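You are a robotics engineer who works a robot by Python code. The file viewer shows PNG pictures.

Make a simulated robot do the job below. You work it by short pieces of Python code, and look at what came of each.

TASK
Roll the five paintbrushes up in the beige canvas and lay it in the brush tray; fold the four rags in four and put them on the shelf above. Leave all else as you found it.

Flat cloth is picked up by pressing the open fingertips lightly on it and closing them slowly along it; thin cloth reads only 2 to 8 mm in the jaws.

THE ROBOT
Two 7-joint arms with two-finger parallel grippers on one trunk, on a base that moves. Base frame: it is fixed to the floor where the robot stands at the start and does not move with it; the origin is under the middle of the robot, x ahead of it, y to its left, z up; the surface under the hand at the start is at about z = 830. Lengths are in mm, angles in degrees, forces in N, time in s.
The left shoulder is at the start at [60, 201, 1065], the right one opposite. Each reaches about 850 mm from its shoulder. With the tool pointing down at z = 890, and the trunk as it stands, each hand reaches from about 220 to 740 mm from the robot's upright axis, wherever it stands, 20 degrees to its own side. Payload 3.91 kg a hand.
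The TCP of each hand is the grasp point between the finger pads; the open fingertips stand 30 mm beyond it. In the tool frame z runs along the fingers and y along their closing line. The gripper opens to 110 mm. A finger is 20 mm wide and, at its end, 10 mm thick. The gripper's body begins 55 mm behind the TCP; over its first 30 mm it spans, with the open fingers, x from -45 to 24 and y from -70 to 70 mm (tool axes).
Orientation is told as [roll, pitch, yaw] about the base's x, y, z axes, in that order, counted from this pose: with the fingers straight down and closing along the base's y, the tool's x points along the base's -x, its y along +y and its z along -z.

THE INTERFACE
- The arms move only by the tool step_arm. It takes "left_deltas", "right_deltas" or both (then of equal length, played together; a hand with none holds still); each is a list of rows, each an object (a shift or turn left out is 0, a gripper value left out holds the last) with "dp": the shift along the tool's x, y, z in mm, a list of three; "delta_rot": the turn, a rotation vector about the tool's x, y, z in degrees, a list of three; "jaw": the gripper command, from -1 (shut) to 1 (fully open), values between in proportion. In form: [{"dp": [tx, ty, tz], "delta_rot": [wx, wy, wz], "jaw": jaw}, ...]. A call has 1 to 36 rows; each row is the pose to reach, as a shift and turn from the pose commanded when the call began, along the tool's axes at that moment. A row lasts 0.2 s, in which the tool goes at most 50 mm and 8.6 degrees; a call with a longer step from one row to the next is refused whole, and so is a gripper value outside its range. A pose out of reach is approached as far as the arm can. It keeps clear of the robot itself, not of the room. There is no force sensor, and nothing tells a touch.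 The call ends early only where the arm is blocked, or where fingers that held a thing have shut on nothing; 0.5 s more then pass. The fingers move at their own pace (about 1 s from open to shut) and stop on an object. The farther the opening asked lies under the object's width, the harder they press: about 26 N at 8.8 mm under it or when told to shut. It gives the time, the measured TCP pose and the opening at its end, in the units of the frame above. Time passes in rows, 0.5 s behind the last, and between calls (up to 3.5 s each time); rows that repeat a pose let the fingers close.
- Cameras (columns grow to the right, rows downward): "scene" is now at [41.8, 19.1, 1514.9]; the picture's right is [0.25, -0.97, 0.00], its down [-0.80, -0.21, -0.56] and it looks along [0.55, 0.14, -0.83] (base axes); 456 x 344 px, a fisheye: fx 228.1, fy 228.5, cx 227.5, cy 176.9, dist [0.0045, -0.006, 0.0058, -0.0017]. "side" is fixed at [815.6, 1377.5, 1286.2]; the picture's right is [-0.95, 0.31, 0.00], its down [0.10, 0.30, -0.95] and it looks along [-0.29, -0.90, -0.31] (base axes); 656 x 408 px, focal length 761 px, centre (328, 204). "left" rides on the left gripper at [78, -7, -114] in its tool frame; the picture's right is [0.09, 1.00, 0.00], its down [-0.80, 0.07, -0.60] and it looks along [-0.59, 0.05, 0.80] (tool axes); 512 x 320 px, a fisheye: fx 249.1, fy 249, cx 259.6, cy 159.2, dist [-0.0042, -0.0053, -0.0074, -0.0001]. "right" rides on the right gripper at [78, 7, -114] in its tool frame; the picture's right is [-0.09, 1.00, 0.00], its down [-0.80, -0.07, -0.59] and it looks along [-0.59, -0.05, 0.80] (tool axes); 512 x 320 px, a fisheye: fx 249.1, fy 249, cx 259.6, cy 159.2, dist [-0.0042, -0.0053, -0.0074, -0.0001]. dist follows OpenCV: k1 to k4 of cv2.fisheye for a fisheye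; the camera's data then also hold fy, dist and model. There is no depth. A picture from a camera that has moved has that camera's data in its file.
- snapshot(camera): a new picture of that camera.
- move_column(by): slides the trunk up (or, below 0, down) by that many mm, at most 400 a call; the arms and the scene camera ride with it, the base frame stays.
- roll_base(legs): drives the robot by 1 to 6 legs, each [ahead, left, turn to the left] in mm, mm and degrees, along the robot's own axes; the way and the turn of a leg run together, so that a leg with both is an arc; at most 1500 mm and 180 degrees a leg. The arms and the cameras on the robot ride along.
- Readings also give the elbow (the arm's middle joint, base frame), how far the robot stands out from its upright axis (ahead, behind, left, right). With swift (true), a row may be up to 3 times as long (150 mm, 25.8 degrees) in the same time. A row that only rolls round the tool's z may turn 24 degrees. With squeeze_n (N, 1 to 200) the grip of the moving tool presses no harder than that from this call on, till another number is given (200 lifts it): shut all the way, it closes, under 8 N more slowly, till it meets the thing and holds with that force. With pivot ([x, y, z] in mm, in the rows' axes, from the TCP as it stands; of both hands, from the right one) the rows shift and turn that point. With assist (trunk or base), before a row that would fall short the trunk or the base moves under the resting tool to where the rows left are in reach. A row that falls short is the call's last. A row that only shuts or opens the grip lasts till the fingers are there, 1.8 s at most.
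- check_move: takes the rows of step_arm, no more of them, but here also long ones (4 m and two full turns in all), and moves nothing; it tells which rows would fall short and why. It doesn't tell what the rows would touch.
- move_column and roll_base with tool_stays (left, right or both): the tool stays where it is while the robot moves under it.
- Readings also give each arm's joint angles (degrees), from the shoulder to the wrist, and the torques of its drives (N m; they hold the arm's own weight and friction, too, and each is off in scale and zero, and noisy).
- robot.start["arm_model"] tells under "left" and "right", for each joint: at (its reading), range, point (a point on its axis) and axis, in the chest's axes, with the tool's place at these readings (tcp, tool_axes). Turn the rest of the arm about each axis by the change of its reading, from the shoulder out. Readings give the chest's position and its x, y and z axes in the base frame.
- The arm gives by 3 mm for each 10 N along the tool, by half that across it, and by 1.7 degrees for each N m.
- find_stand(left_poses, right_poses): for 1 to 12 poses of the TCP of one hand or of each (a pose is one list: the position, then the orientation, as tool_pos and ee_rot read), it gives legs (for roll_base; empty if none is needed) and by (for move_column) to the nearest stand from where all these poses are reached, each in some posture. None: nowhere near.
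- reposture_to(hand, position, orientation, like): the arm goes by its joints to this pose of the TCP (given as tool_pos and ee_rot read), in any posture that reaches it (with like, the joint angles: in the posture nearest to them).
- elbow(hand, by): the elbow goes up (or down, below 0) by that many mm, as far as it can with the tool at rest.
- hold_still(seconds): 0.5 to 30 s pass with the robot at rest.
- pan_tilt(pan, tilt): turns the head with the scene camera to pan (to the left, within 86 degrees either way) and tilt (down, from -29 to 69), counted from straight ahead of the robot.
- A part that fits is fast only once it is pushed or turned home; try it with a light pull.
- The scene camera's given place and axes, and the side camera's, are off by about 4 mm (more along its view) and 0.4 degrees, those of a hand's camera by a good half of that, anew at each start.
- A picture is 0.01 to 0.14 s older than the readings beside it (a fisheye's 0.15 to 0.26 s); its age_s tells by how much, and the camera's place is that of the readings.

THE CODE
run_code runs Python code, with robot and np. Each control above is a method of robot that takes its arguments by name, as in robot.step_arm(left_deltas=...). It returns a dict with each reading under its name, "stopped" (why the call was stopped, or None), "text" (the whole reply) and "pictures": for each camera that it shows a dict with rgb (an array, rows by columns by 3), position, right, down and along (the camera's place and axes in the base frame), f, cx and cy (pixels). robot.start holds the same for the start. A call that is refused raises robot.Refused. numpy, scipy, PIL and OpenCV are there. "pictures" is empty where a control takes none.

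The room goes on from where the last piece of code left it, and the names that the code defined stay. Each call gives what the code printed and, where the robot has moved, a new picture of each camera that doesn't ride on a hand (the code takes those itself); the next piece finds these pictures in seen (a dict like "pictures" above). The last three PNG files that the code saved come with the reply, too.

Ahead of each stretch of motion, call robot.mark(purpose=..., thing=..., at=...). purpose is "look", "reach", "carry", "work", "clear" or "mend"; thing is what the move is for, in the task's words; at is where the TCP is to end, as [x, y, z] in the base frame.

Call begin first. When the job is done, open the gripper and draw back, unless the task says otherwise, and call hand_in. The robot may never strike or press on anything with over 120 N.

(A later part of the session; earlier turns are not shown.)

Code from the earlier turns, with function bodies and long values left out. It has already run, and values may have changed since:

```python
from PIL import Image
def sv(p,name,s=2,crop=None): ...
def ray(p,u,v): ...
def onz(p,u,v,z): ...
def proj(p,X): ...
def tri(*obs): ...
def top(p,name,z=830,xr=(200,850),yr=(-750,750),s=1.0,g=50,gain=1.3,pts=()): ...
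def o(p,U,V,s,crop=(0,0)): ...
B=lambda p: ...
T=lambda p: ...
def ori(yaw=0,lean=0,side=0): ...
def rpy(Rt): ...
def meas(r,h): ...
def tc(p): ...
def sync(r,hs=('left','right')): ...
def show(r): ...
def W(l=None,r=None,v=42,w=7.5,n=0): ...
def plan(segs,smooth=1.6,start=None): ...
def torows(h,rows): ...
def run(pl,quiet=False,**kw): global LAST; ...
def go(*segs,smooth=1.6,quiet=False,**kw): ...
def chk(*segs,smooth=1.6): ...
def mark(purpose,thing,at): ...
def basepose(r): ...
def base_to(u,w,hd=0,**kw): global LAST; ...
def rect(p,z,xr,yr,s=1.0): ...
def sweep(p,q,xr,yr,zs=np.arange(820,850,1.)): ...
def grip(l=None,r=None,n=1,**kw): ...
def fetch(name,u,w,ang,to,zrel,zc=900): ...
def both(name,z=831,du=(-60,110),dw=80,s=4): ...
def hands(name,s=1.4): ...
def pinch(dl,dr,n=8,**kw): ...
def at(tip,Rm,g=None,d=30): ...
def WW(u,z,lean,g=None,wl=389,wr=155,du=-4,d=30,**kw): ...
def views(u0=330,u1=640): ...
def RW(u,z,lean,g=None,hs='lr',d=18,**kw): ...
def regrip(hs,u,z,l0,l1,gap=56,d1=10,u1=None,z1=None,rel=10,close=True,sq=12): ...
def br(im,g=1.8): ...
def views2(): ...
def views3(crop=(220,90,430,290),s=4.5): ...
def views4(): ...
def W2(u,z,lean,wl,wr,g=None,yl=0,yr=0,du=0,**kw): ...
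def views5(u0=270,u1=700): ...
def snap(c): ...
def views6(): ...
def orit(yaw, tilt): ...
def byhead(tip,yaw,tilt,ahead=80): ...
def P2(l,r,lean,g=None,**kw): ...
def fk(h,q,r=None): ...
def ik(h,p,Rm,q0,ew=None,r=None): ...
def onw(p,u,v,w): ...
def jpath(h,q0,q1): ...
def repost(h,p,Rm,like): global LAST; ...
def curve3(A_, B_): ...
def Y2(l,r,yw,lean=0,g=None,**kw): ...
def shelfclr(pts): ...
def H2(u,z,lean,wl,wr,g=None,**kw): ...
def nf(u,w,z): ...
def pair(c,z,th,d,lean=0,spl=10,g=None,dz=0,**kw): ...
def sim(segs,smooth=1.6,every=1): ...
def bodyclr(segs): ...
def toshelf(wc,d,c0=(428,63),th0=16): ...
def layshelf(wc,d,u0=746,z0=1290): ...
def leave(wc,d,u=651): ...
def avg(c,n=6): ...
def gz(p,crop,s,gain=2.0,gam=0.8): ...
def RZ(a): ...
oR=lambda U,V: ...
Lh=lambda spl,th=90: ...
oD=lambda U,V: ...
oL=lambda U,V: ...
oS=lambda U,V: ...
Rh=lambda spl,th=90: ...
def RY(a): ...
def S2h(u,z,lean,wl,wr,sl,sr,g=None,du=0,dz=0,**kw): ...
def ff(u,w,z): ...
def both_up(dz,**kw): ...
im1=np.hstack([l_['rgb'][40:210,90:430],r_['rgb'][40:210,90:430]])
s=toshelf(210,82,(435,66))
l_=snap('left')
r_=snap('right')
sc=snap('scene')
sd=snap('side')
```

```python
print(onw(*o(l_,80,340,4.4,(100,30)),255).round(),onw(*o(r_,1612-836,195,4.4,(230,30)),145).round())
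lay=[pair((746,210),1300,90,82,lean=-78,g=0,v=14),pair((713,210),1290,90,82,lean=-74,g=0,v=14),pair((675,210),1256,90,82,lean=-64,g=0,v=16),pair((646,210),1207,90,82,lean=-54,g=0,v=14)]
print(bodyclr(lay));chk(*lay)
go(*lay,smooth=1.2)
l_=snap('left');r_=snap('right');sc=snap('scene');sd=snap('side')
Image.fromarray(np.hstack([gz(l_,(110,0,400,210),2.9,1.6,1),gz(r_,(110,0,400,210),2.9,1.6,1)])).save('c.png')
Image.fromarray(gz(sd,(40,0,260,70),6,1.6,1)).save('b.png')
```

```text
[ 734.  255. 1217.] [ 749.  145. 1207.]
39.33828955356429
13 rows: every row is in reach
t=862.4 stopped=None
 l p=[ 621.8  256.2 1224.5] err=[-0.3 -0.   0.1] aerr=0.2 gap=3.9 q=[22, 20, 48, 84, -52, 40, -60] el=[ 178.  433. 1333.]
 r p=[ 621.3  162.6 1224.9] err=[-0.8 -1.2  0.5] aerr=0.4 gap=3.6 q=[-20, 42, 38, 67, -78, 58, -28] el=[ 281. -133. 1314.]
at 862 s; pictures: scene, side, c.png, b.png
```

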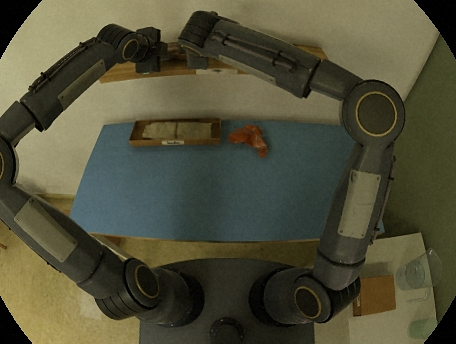

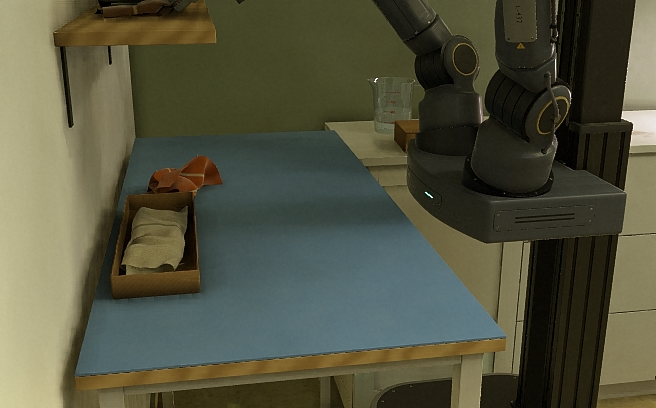

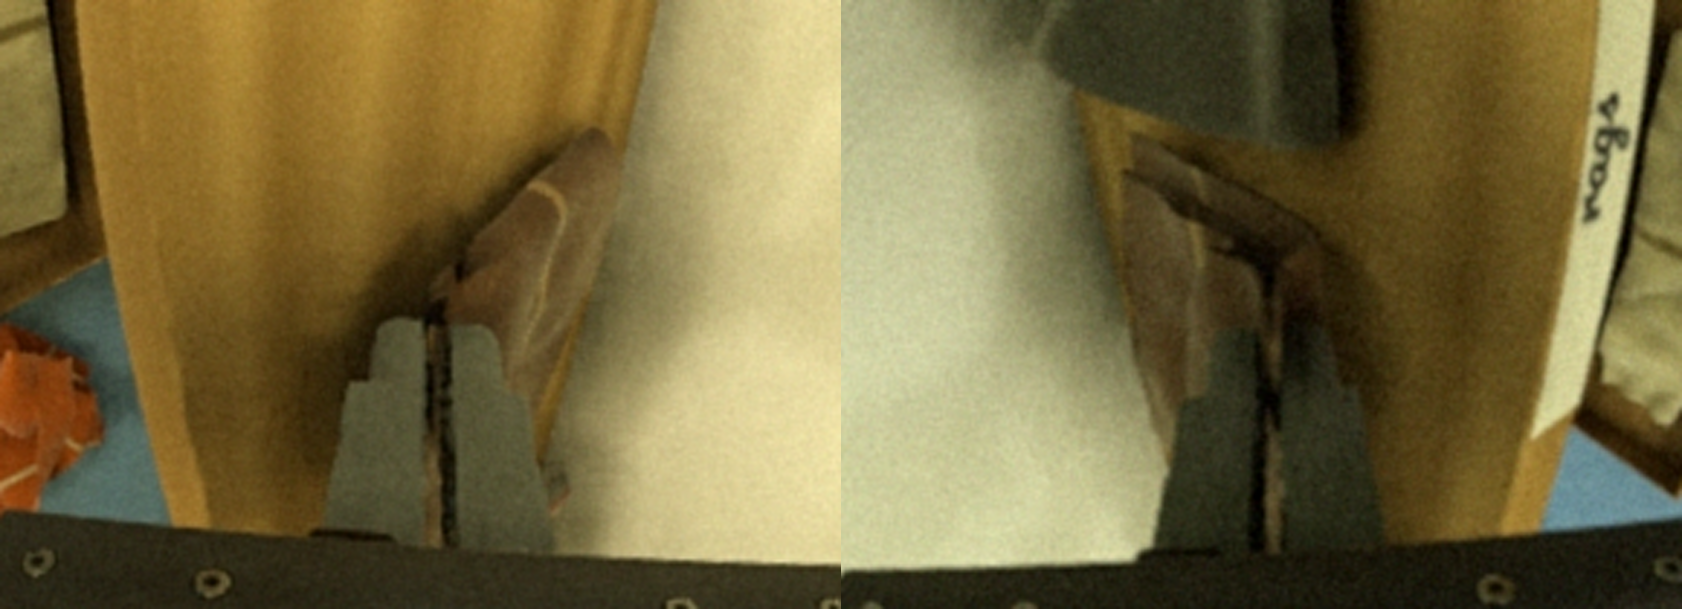

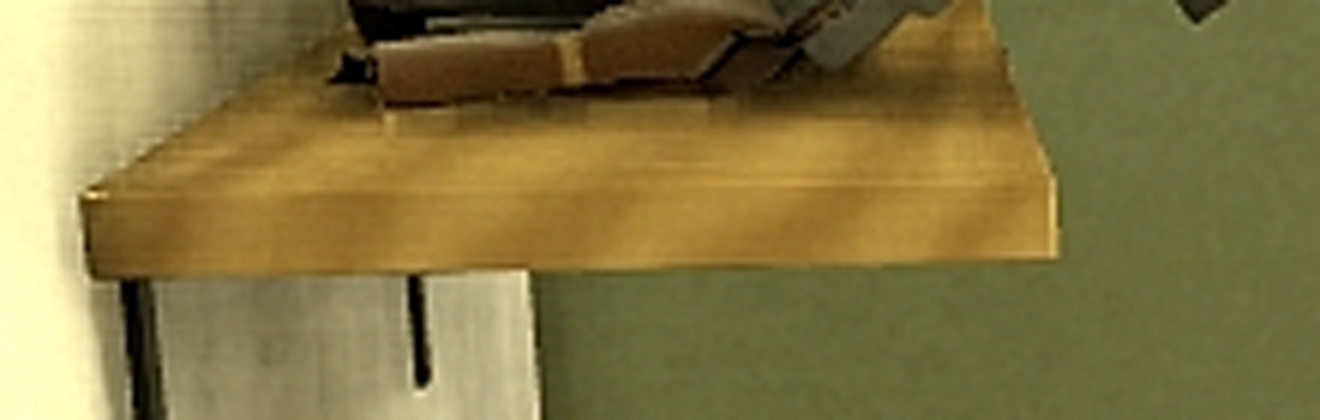

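```python
mark('clear','brown rag',[505,200,1265])
go(pair((645,210),1209,90,82,lean=-54,g=16,n=3),pair((608,210),1226,90,84,lean=-54,g=20,v=14),pair((530,195),1245,90,130,lean=-46,g=40,v=35),smooth=1.2)
l_=avg('left',3);r_=avg('right',3);sc=avg('scene',3);sd=snap('side')
Image.fromarray(np.hstack([gz(l_,(110,0,400,210),2.9,1.6,1),gz(r_,(110,0,400,210),2.9,1.6,1)])).save('c.png')
Image.fromarray(gz(sd,(40,0,260,70),6,1.6,1)).save('b.png')
Image.fromarray(gz(sc,(120,20,350,170),5,1.6,1)).save('a.png')
```

```text
t=865.3 stopped=None
 l p=[ 508.6  265.4 1265.8] err=[-0.2  0.1  0.3] aerr=0.2 gap=39.8 q=[35, -1, 54, 90, -22, 50, -75] el=[  66.  395. 1369.]
 r p=[ 507.7  123.5 1265.6] err=[-1.  -1.3  0.1] aerr=0.2 gap=39.8 q=[-17, 26, 45, 79, -63, 69, -29] el=[ 214. -182. 1350.]
at 865 s; pictures: scene, side, c.png, b.png, a.png
```

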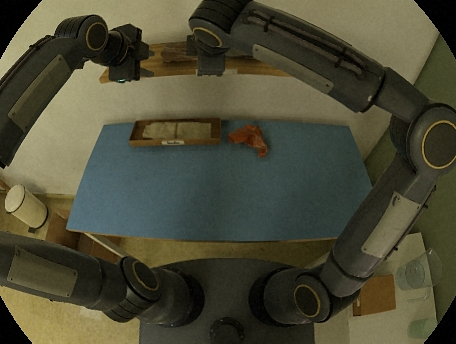

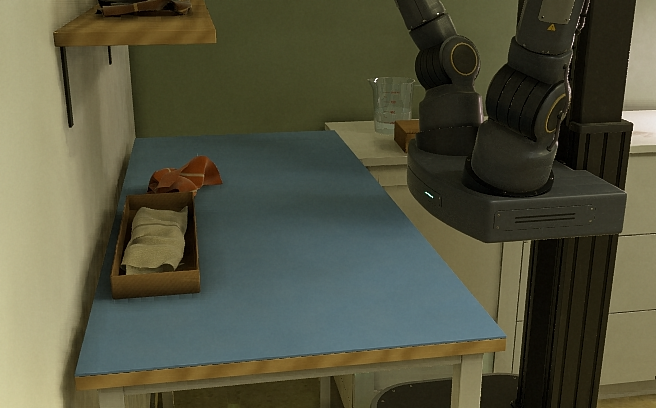

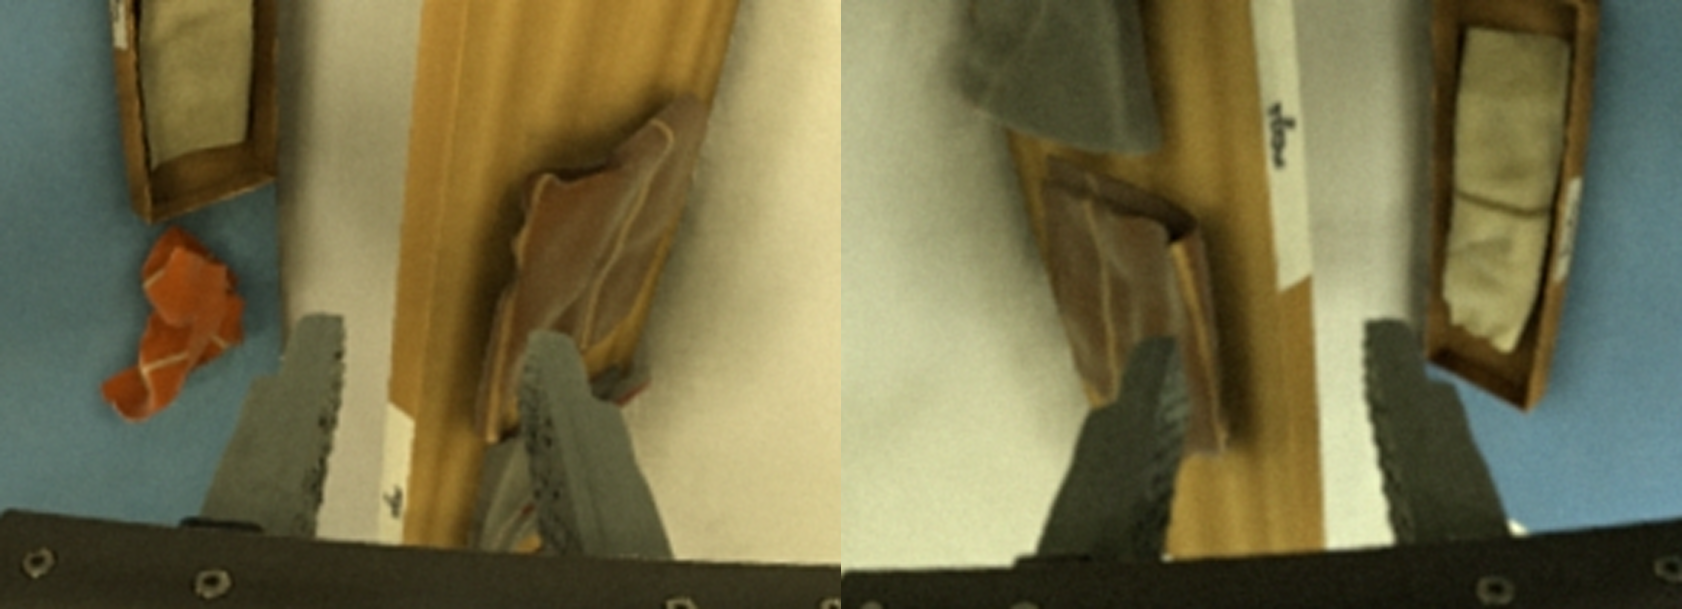

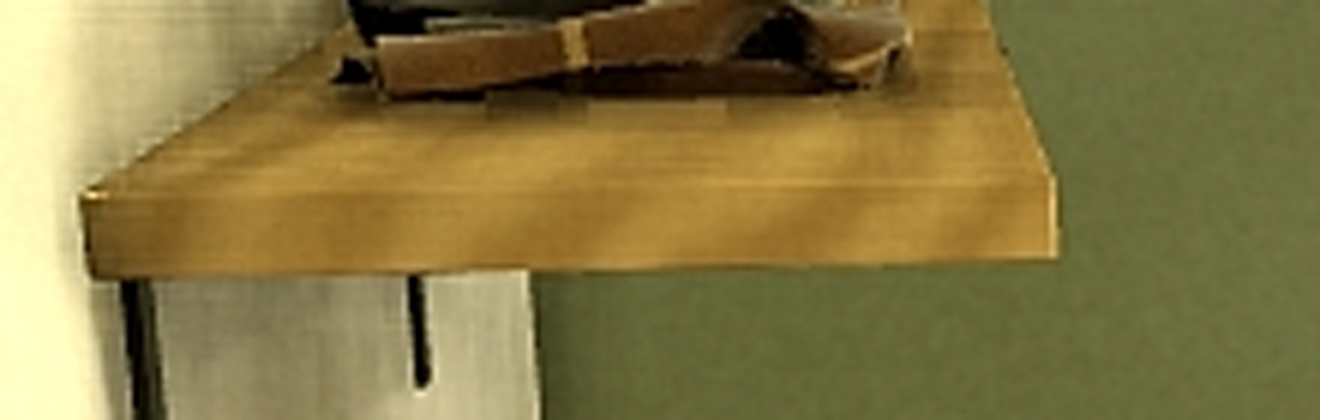

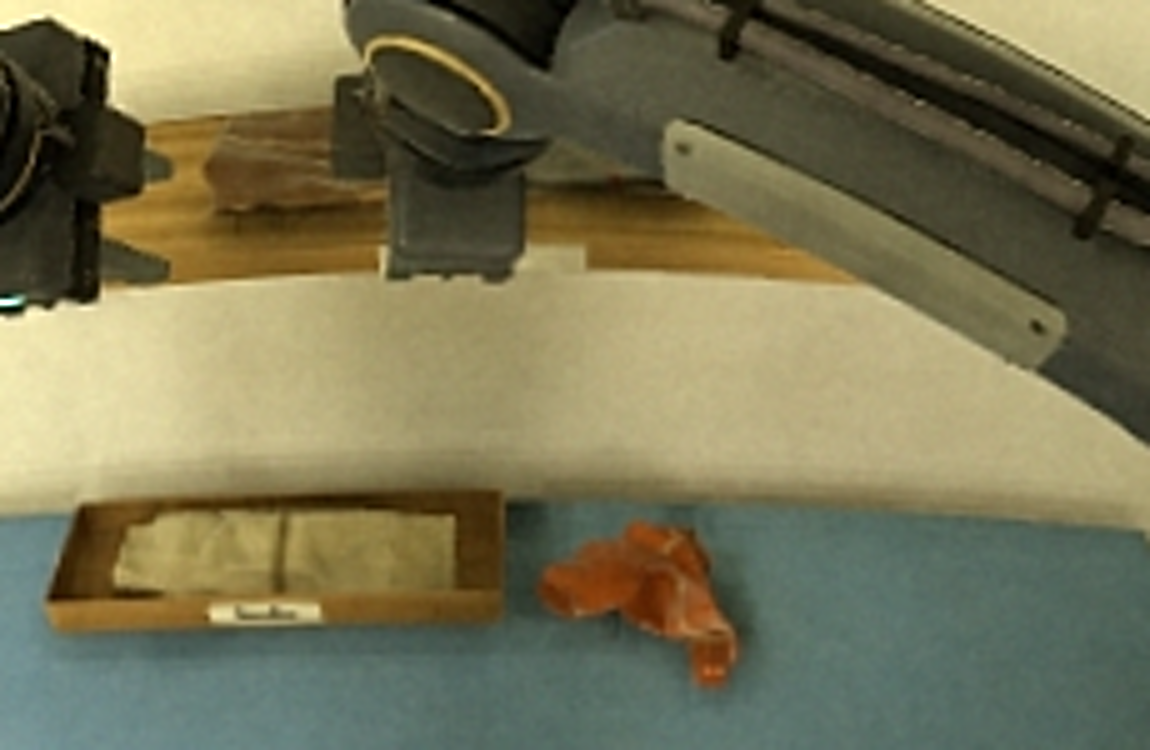

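```python
a_=top(l_,None,1202,(590,800),(110,330),3.4,20,gain=2.0);b_=top(r_,None,1202,(590,800),(110,330),3.4,20,gain=2.0)
Image.fromarray(np.hstack([a_,b_])).save('a.png')
Image.fromarray(np.hstack([gz(l_,(265,20,365,170),6,2.2,.9),gz(r_,(165,35,265,185),6,2.2,.9)])).save('c.png')
oL=lambda U,V:o(l_,U,V,2.9,(110,0));oD=lambda U,V:o(sd,U,V,6,(40,0));oS=lambda U,V:o(sc,U,V,5,(120,20))
print(tri(oL(692,93),oD(377,42)),tri(oL(675,100),oD(380,98)),tri(oL(535,175),oD(908,25),oS(215,205)))
```

```text
(array([ 743.4,  282.3, 1203.1]), [[5.1, 1.7], [2.4, 4.6]]) (array([ 745.5,  274.9, 1191.8]), [[3.1, 1.0], [1.5, 2.8]]) (array([ 619.2,  263. , 1206.7]), [[2.8, 5.6], [-0.3, 2.9], [-1.6, 0.3]])
at 865 s; pictures: a.png, c.png
```

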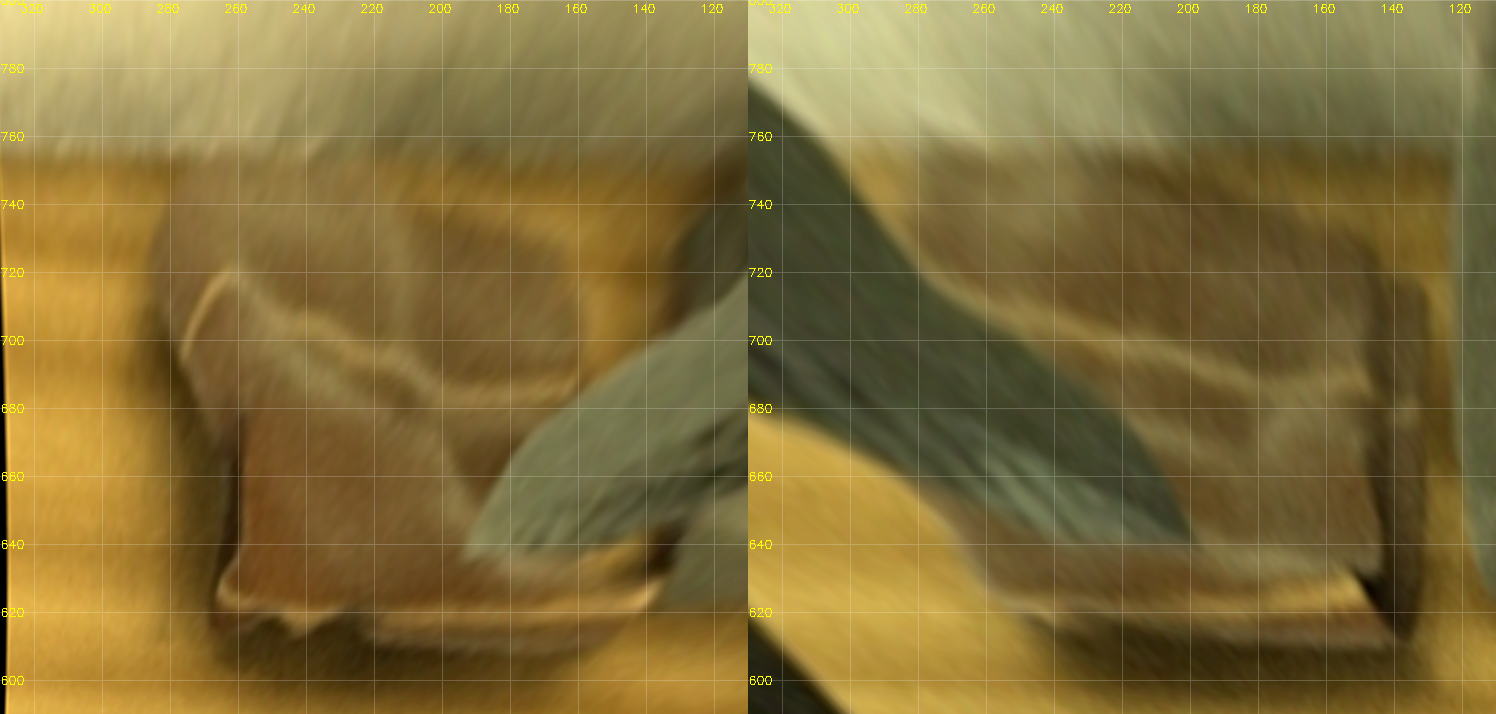

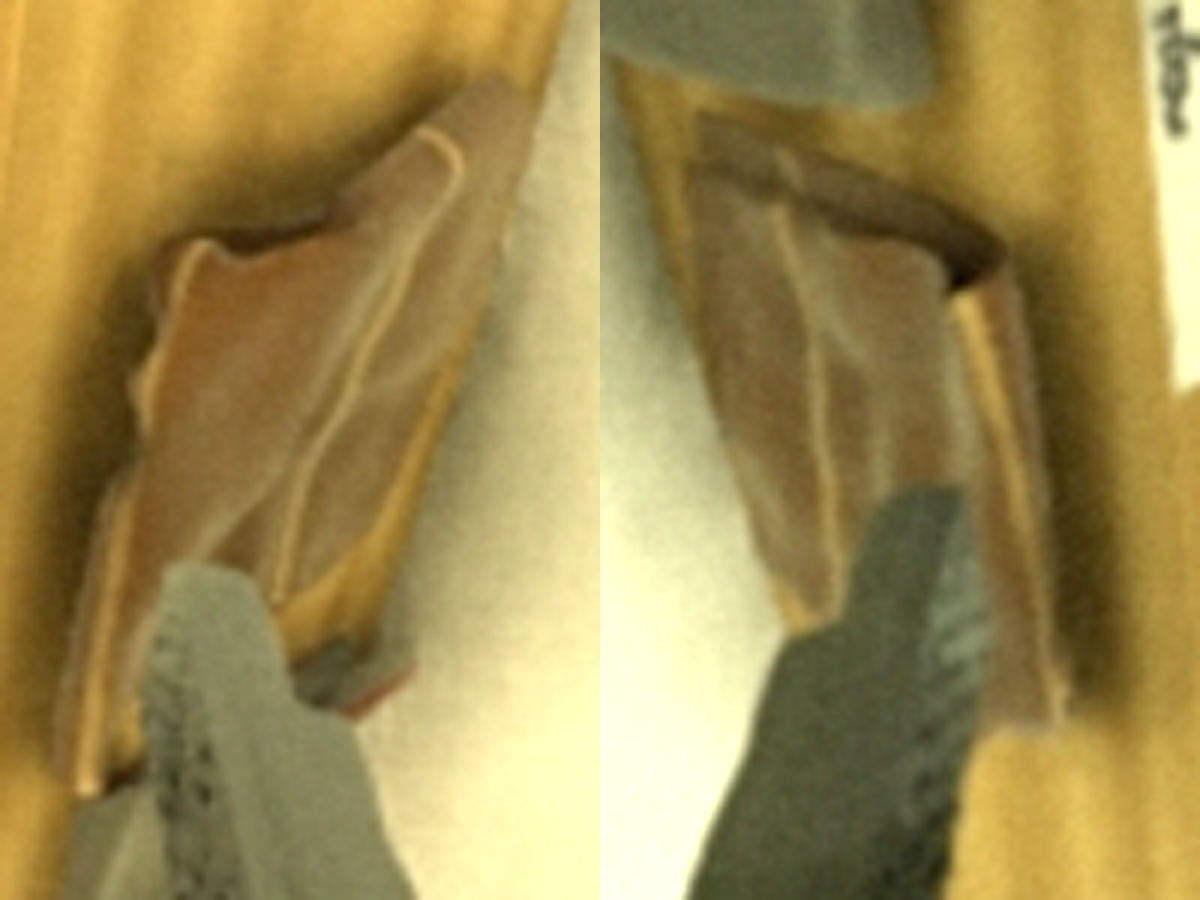

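```python
s=[W(l=at([450,200,1170],ori(-90,-22),44),r=at([455,40,1120],ori(60,-25),46)),W(l=at([380,200,1060],ori(-90,0),44),r=at([500,-35,950],ori(12,-15),46)),W(r=at([555,-50,880],ori(0,-10),46),v=30)]
chk(*s);sim(s,every=3)
```

```text
17 rows: every row is in reach
 0 | l tcp[505, 261, 1262] q=[34, 0, 54, 90, -24, 52, -73] e=0 el=[71, 398, 1368] sh=315 | r tcp[505, 120, 1259] q=[-17, 26, 44, 79, -63, 69, -27] e=0 el=[214, -183, 1350] sh=313
 3 | l tcp[468, 227, 1226] q=[24, 5, 57, 91, -35, 68, -57] e=0 el=[99, 409, 1362] sh=313 | r tcp[470, 75, 1196] q=[-13, 22, 42, 89, -54, 72, -11] e=0 el=[193, -201, 1355] sh=296
 6 | l tcp[432, 200, 1186] q=[15, 12, 56, 93, -38, 80, -46] e=0 el=[136, 412, 1355] sh=297 | r tcp[448, 32, 1128] q=[-8, 19, 38, 98, -46, 70, 4] e=0 el=[181, -216, 1356] sh=260
 9 | l tcp[406, 200, 1138] q=[17, 14, 56, 98, -33, 81, -46] e=0 el=[146, 416, 1351] sh=267 | r tcp[470, -2, 1054] q=[-4, 23, 31, 103, -47, 60, 22] e=0 el=[204, -218, 1345] sh=200
12 | l tcp[382, 200, 1094] q=[18, 17, 55, 103, -30, 81, -44] e=0 el=[163, 420, 1344] sh=240 | r tcp[494, -34, 980] q=[0, 30, 24, 104, -48, 52, 37] e=0 el=[240, -220, 1325] sh=153
15 | l tcp[380, 200, 1090] q=[18, 17, 55, 103, -30, 81, -44] e=0 el=[165, 421, 1343] sh=237 | r tcp[544, -49, 916] q=[2, 42, 19, 93, -48, 50, 42] e=0 el=[299, -212, 1283] sh=104
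at 865 s; pictures: scene, side
```

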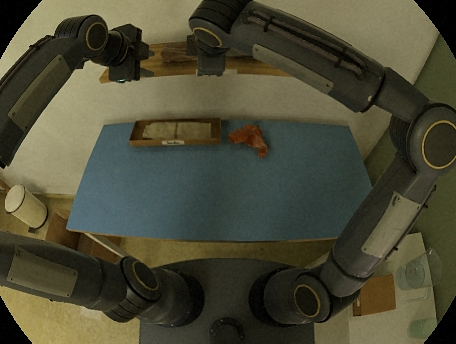

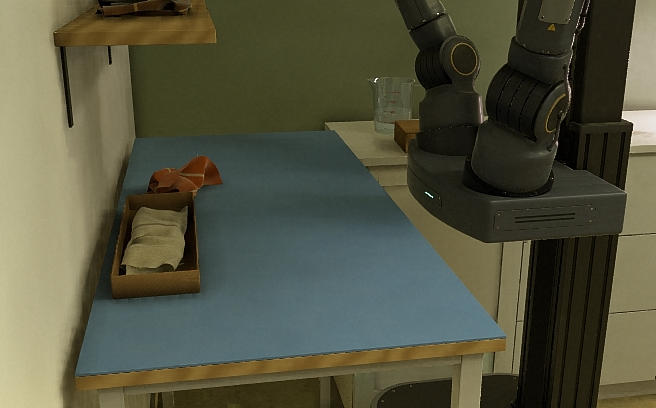

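```python
mark('reach','orange rag',[575,-52,862])
s[-1]=W(r=at([552,-50,875],ori(0,-12),46),v=30)
go(*s)
R2=avg('right',4);D2=avg('side',3)
Image.fromarray(gz(R2,(150,40,400,220),6,1.9)).save('a.png')
top(R2,'b.png',832,(540,720),(-130,40),5.5,10,gain=2.2)
Image.fromarray(gz(D2,(140,120,260,200),10,1.9)).save('c.png')
```

```text
t=869.8 stopped=None
 l p=[ 379.5  200.4 1090.5] err=[-0.5  0.4  0.5] aerr=0.2 gap=42.9 q=[22, 19, 60, 104, -32, 82, -42] el=[ 170.  430. 1338.]
 r p=[545.5 -49.9 904.6] err=[-0.2  0.1  0.3] aerr=0.1 gap=46.8 q=[2, 43, 19, 95, -51, 47, 46] el=[ 300. -214. 1280.]
at 870 s; pictures: scene, side, a.png, b.png, c.png
```

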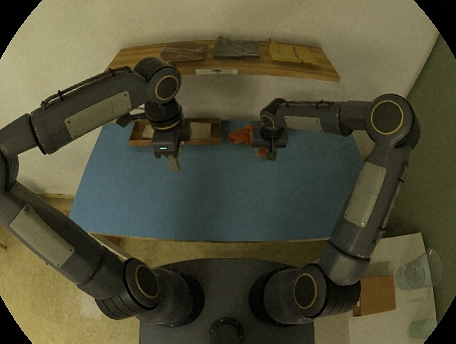

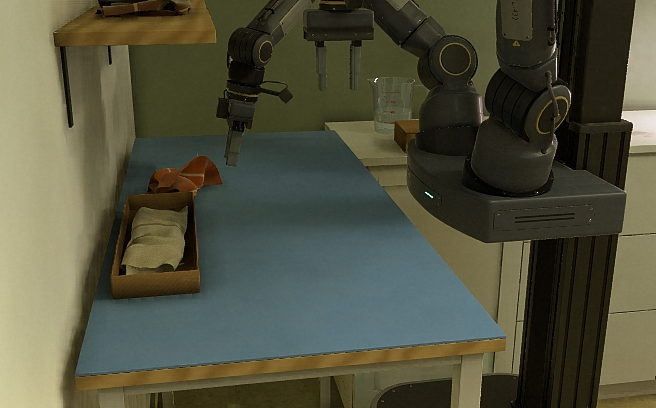

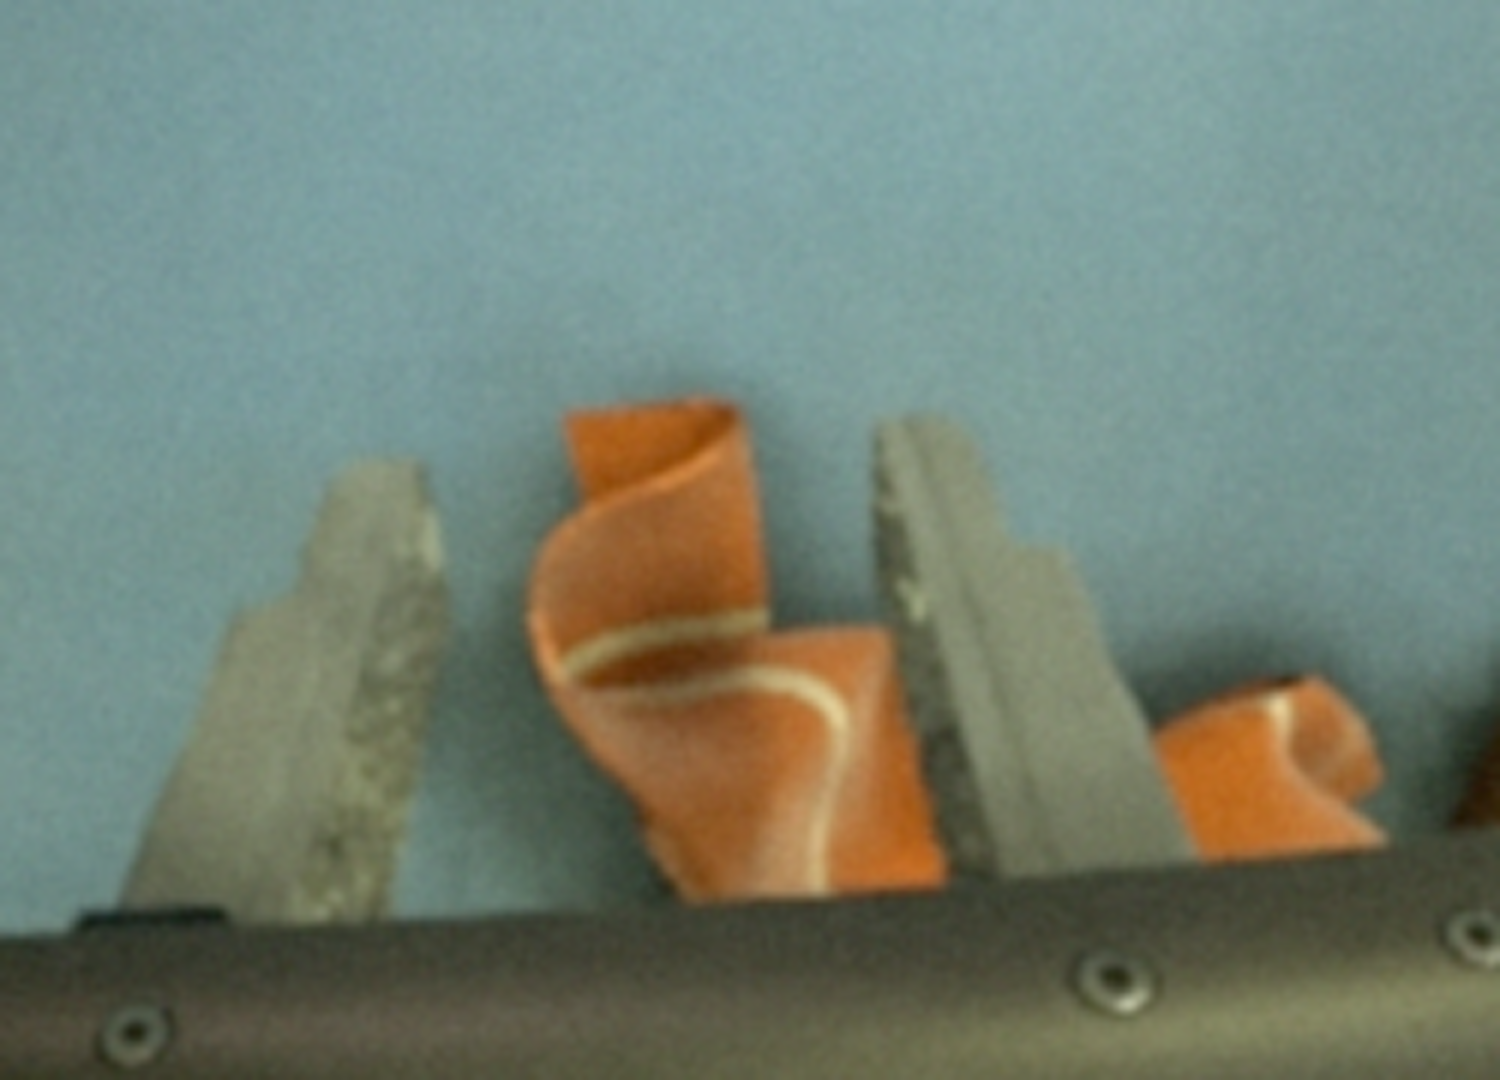

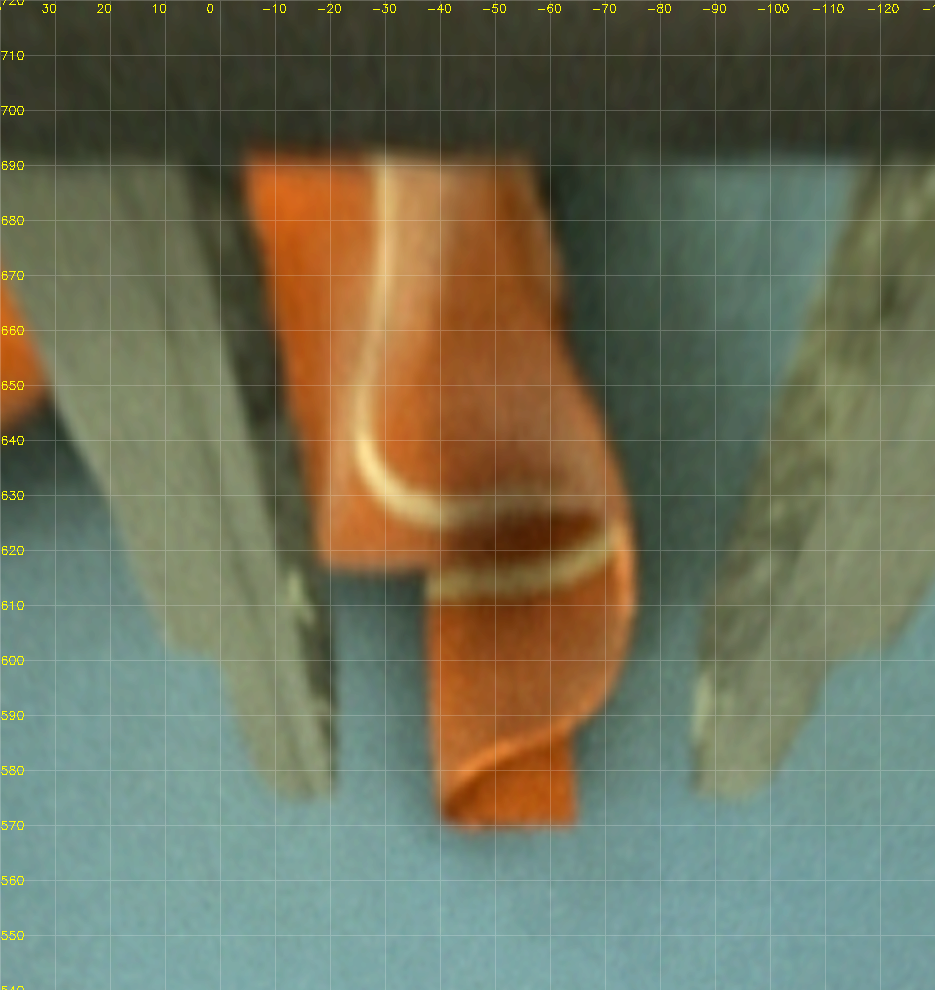

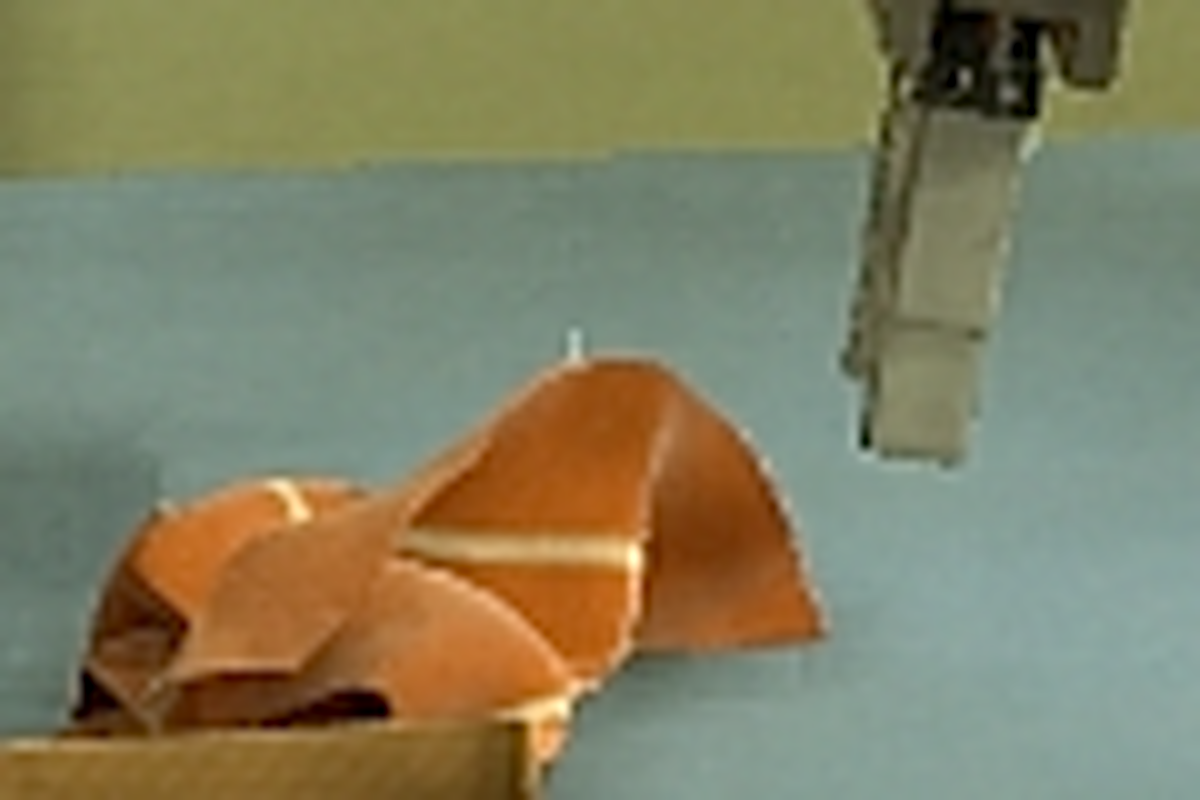

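```python
go(W(r=at([560,-49,846],ori(0,-14),48),v=16),W(r=at([579,-49,836],ori(0,-14),48),v=12),smooth=1.0,quiet=True)
pinch(None,[0,4,0],n=4)
R2=avg('right',2);D2=avg('side',2)
Image.fromarray(gz(R2,(150,40,400,220),5,1.9)).save('a.png')
Image.fromarray(gz(D2,(140,120,260,200),8,1.9)).save('c.png')
```

```text
t=873.0 stopped=None
 l p=[ 379.5  200.4 1090.5] err=[-0.5  0.4  0.5] aerr=0.2 gap=42.9 q=[22, 19, 60, 104, -32, 82, -42] el=[ 170.  430. 1338.]
 r p=[571.6 -44.6 865.2] err=[-0.1  0.4  0.1] aerr=0.3 gap=7.3 q=[1, 49, 16, 91, -55, 42, 48] el=[ 327. -201. 1256.]
at 873 s; pictures: scene, side, a.png, c.png
```

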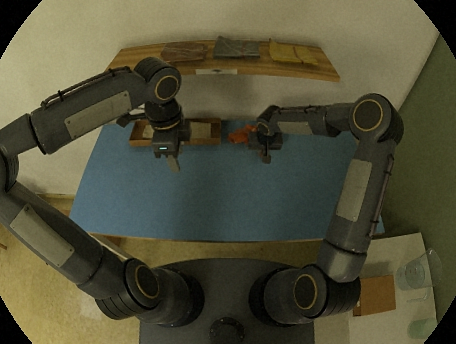

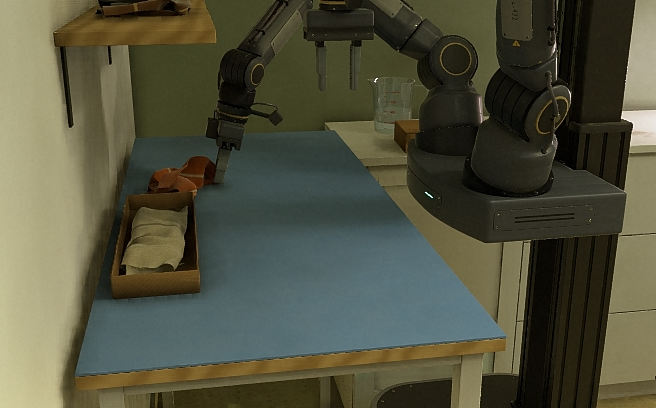

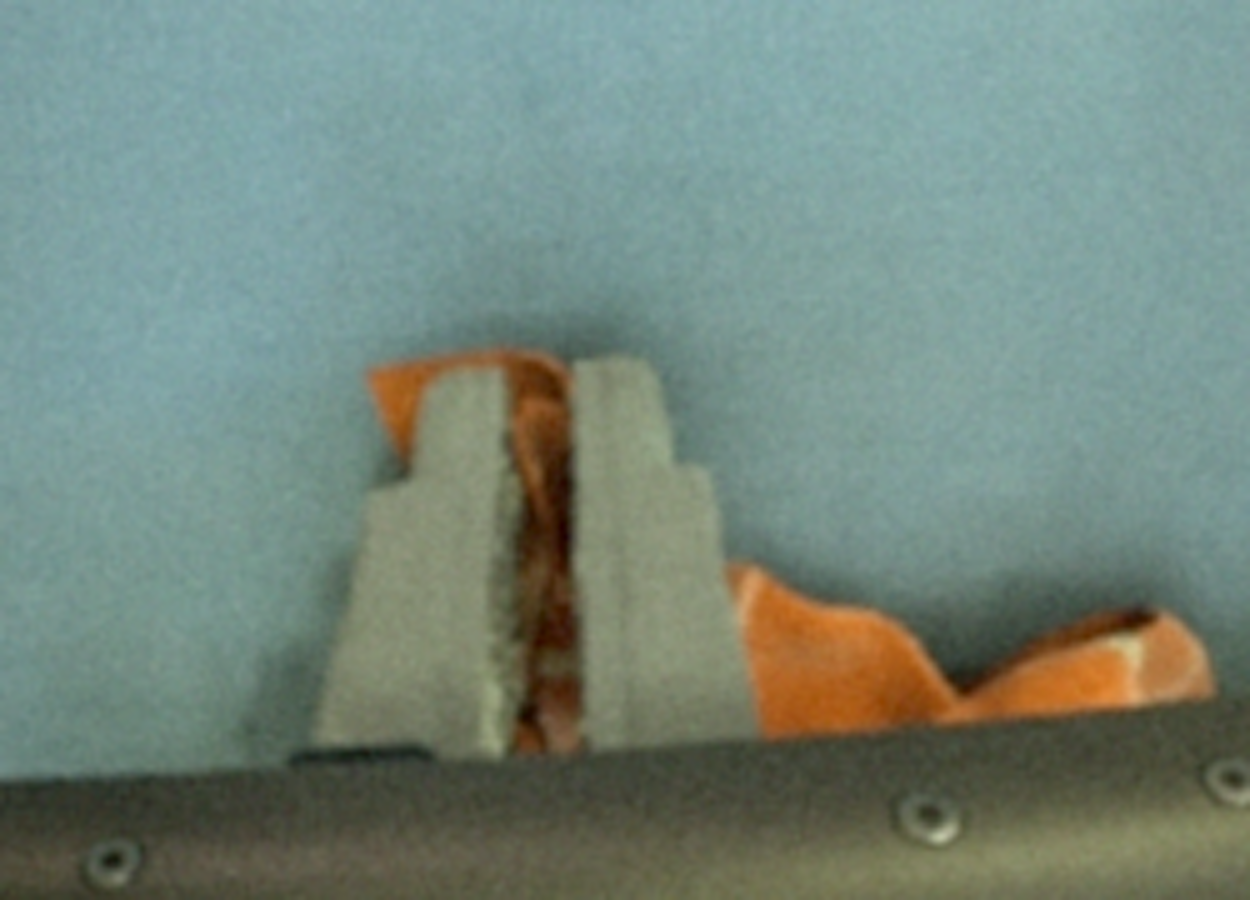

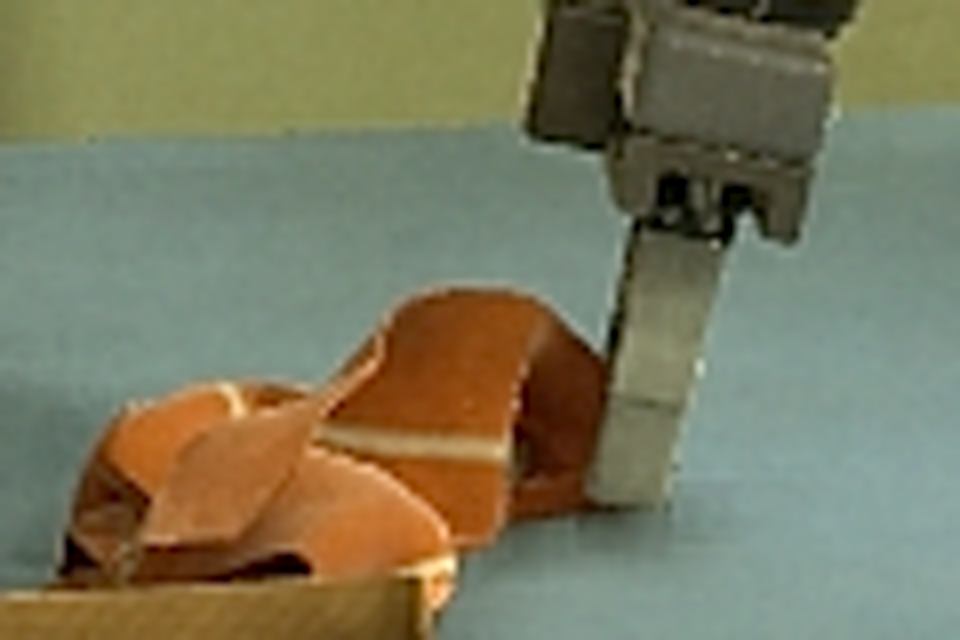

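```python
mark('work','orange rag',[425,-70,1245])
s=[W(r=at([570,-46,852],ori(0,-14),0),v=10),W(r=at([500,-55,905],ori(5,-14),0),v=25),W(r=at([450,-65,1040],ori(25,-12),0),v=32),W(r=at([430,-70,1215],ori(45,-10),0),v=30)]
try: go(*s)
except RuntimeError: pass
for i in range(3): S2=snap('scene');D2=snap('side')
R2=snap('right')
Image.fromarray(gz(S2,(235,85,345,205),8,1.7)).save('a.png')
Image.fromarray(gz(D2,(240,0,360,150),6.5,1.7)).save('b.png')
Image.fromarray(gz(R2,(150,0,370,160),5,1.5)).save('c.png')
```

```text
t=877.1 stopped=None
 l p=[ 379.5  200.3 1090.5] err=[-0.5  0.3  0.5] aerr=0.2 gap=42.9 q=[22, 19, 60, 104, -32, 83, -42] el=[ 171.  430. 1337.]
 r p=[ 424.   -70.8 1244.4] err=[-0.8 -0.8 -0.1] aerr=0.1 gap=7.5 q=[0, 11, 38, 77, -29, 97, -13] el=[ 135. -235. 1362.]
at 880 s; pictures: scene, side, a.png, b.png, c.png
```

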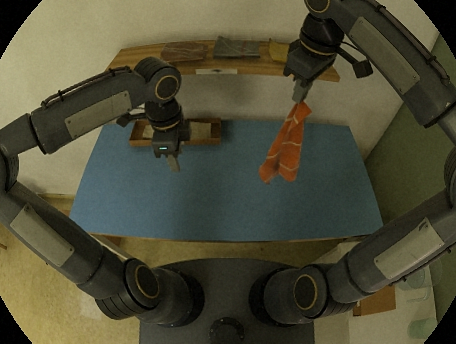

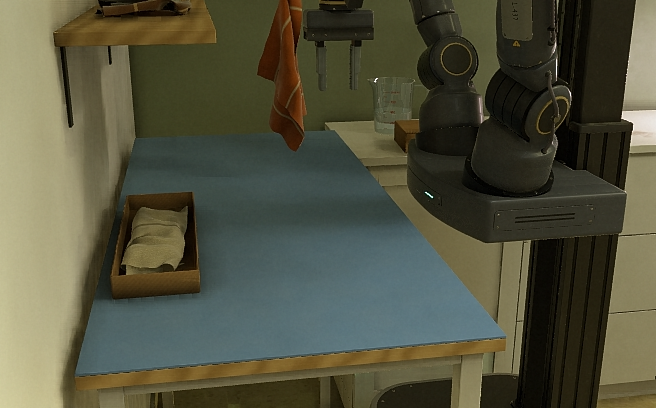

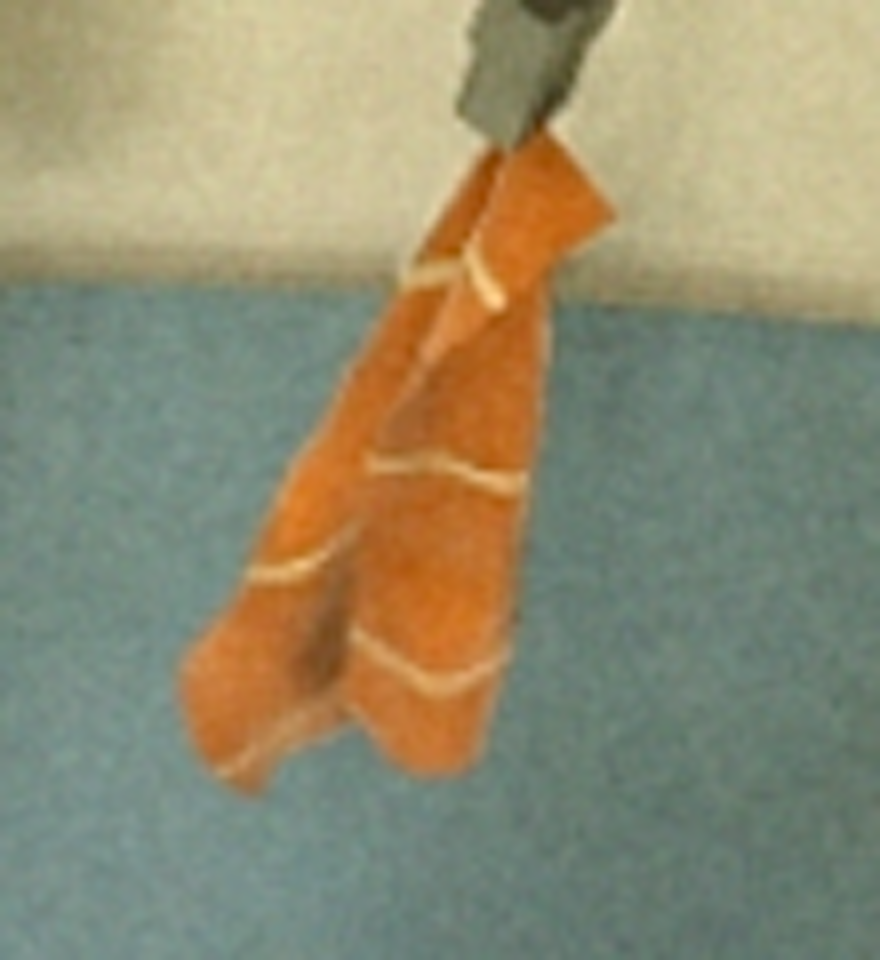

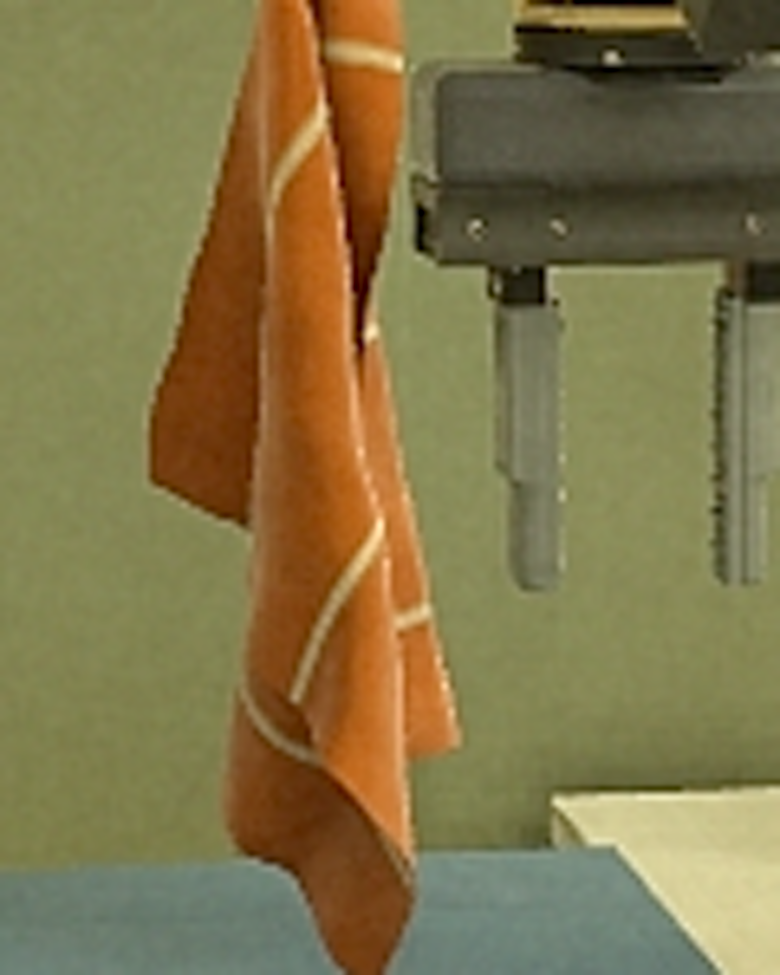

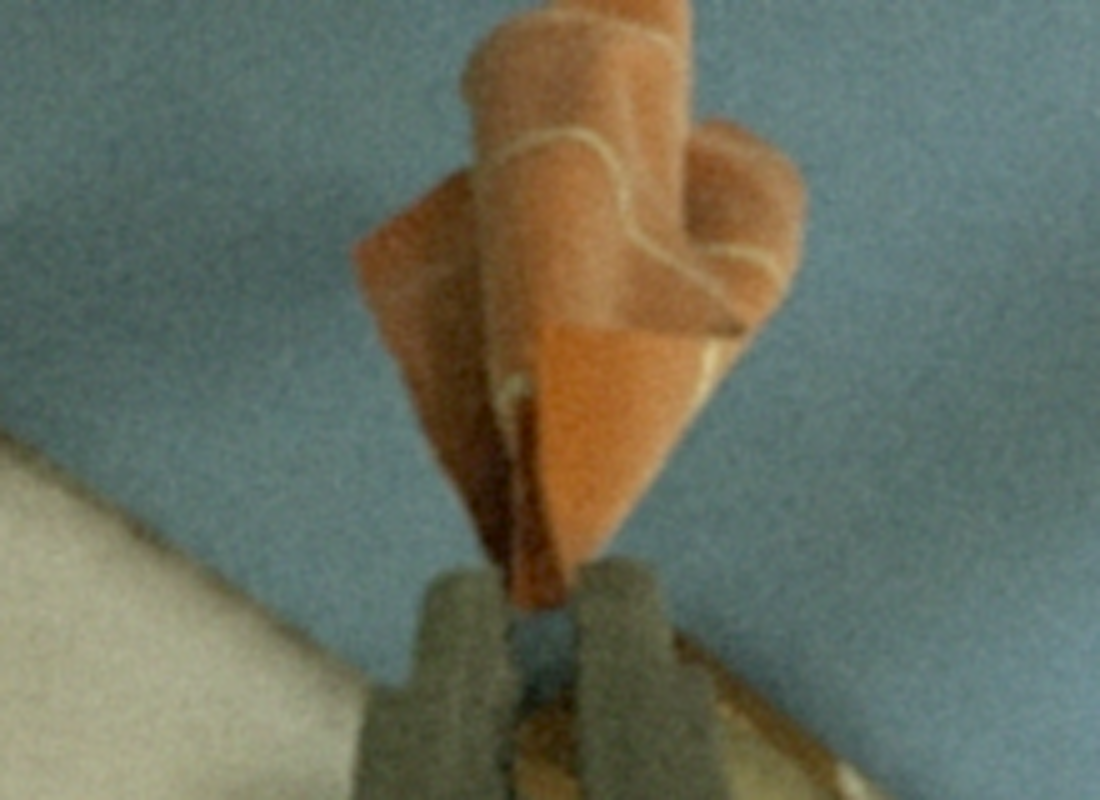

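```python
oD=lambda U,V:o(D2,U,V,6.5,(240,0));oR=lambda U,V:o(R2,U,V,5,(150,0));oS=lambda U,V:o(S2,U,V,8,(235,85))
X,e=tri(oD(150,482),oR(353,255));print('wing corner',X,e)
print('wing lower',tri(oD(245,525),oR(465,172)))
print('wing upper',tri(oD(205,220),oR(440,460)))
print('A',tri(oS(617,213),oR(543,325)))
print('robot-side lobe',tri(oS(440,775),oD(460,745)))
print('bottom',tri(oS(250,797),oD(365,985)))
```

```text
wing corner [ 476.1 -118.6 1046.2] [[-2.1, -0.9], [2.7, -2.5]]
wing lower (array([ 445.9, -109.6, 1032.1]), [[-1.6, -0.5], [2.0, -1.8]])
wing upper (array([ 461.1,  -80.9, 1132.3]), [[-2.2, -1.2], [3.7, -3.6]])
A (array([ 403.7,  -95.1, 1203.7]), [[0.6, 0.7], [0.2, 3.0]])
robot-side lobe (array([379.3, -93.3, 962.7]), [[-0.4, 1.4], [-1.6, -1.2]])
bottom (array([416. , -38.8, 895.6]), [[0.0, -0.1], [0.1, 0.0]])
at 880 s; pictures: none, as the robot has not moved
```

```python
s=[W(l=at([410,130,1062],Lh(36),50),r=at([425,-70,1215],ori(103,-10),0),w=7),W(l=at([440,65,1060],Lh(70),50),r=at([420,-70,1215],ori(160,-10),0),w=7)]
chk(*s)
mark('reach','orange rag',[440,15,1060])
try: go(*s)
except RuntimeError: pass
for i in range(3): L2=snap('left');S2=snap('scene');D2=snap('side')
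Image.fromarray(gz(S2,(215,85,325,205),8,1.7)).save('a.png')
Image.fromarray(gz(D2,(240,0,360,160),6,1.7)).save('b.png')
Image.fromarray(gz(L2,(90,0,430,250),4,1.6)).save('c.png')
```

```text
19 rows: every row is in reach
t=886.4 stopped=None
 l p=[ 439.9   93.1 1071.1] err=[-0.1 -0.1  0.8] aerr=0.3 gap=48.9 q=[46, 53, 76, 109, -4, 38, -74] el=[ 256.  536. 1176.]
 r p=[ 414.8  -70.3 1244.7] err=[-0.  -0.3  0.2] aerr=0.3 gap=7.3 q=[14, 12, 55, 79, -32, 99, -125] el=[ 137. -249. 1356.]
at 888 s; pictures: scene, side, a.png, b.png, c.png
```

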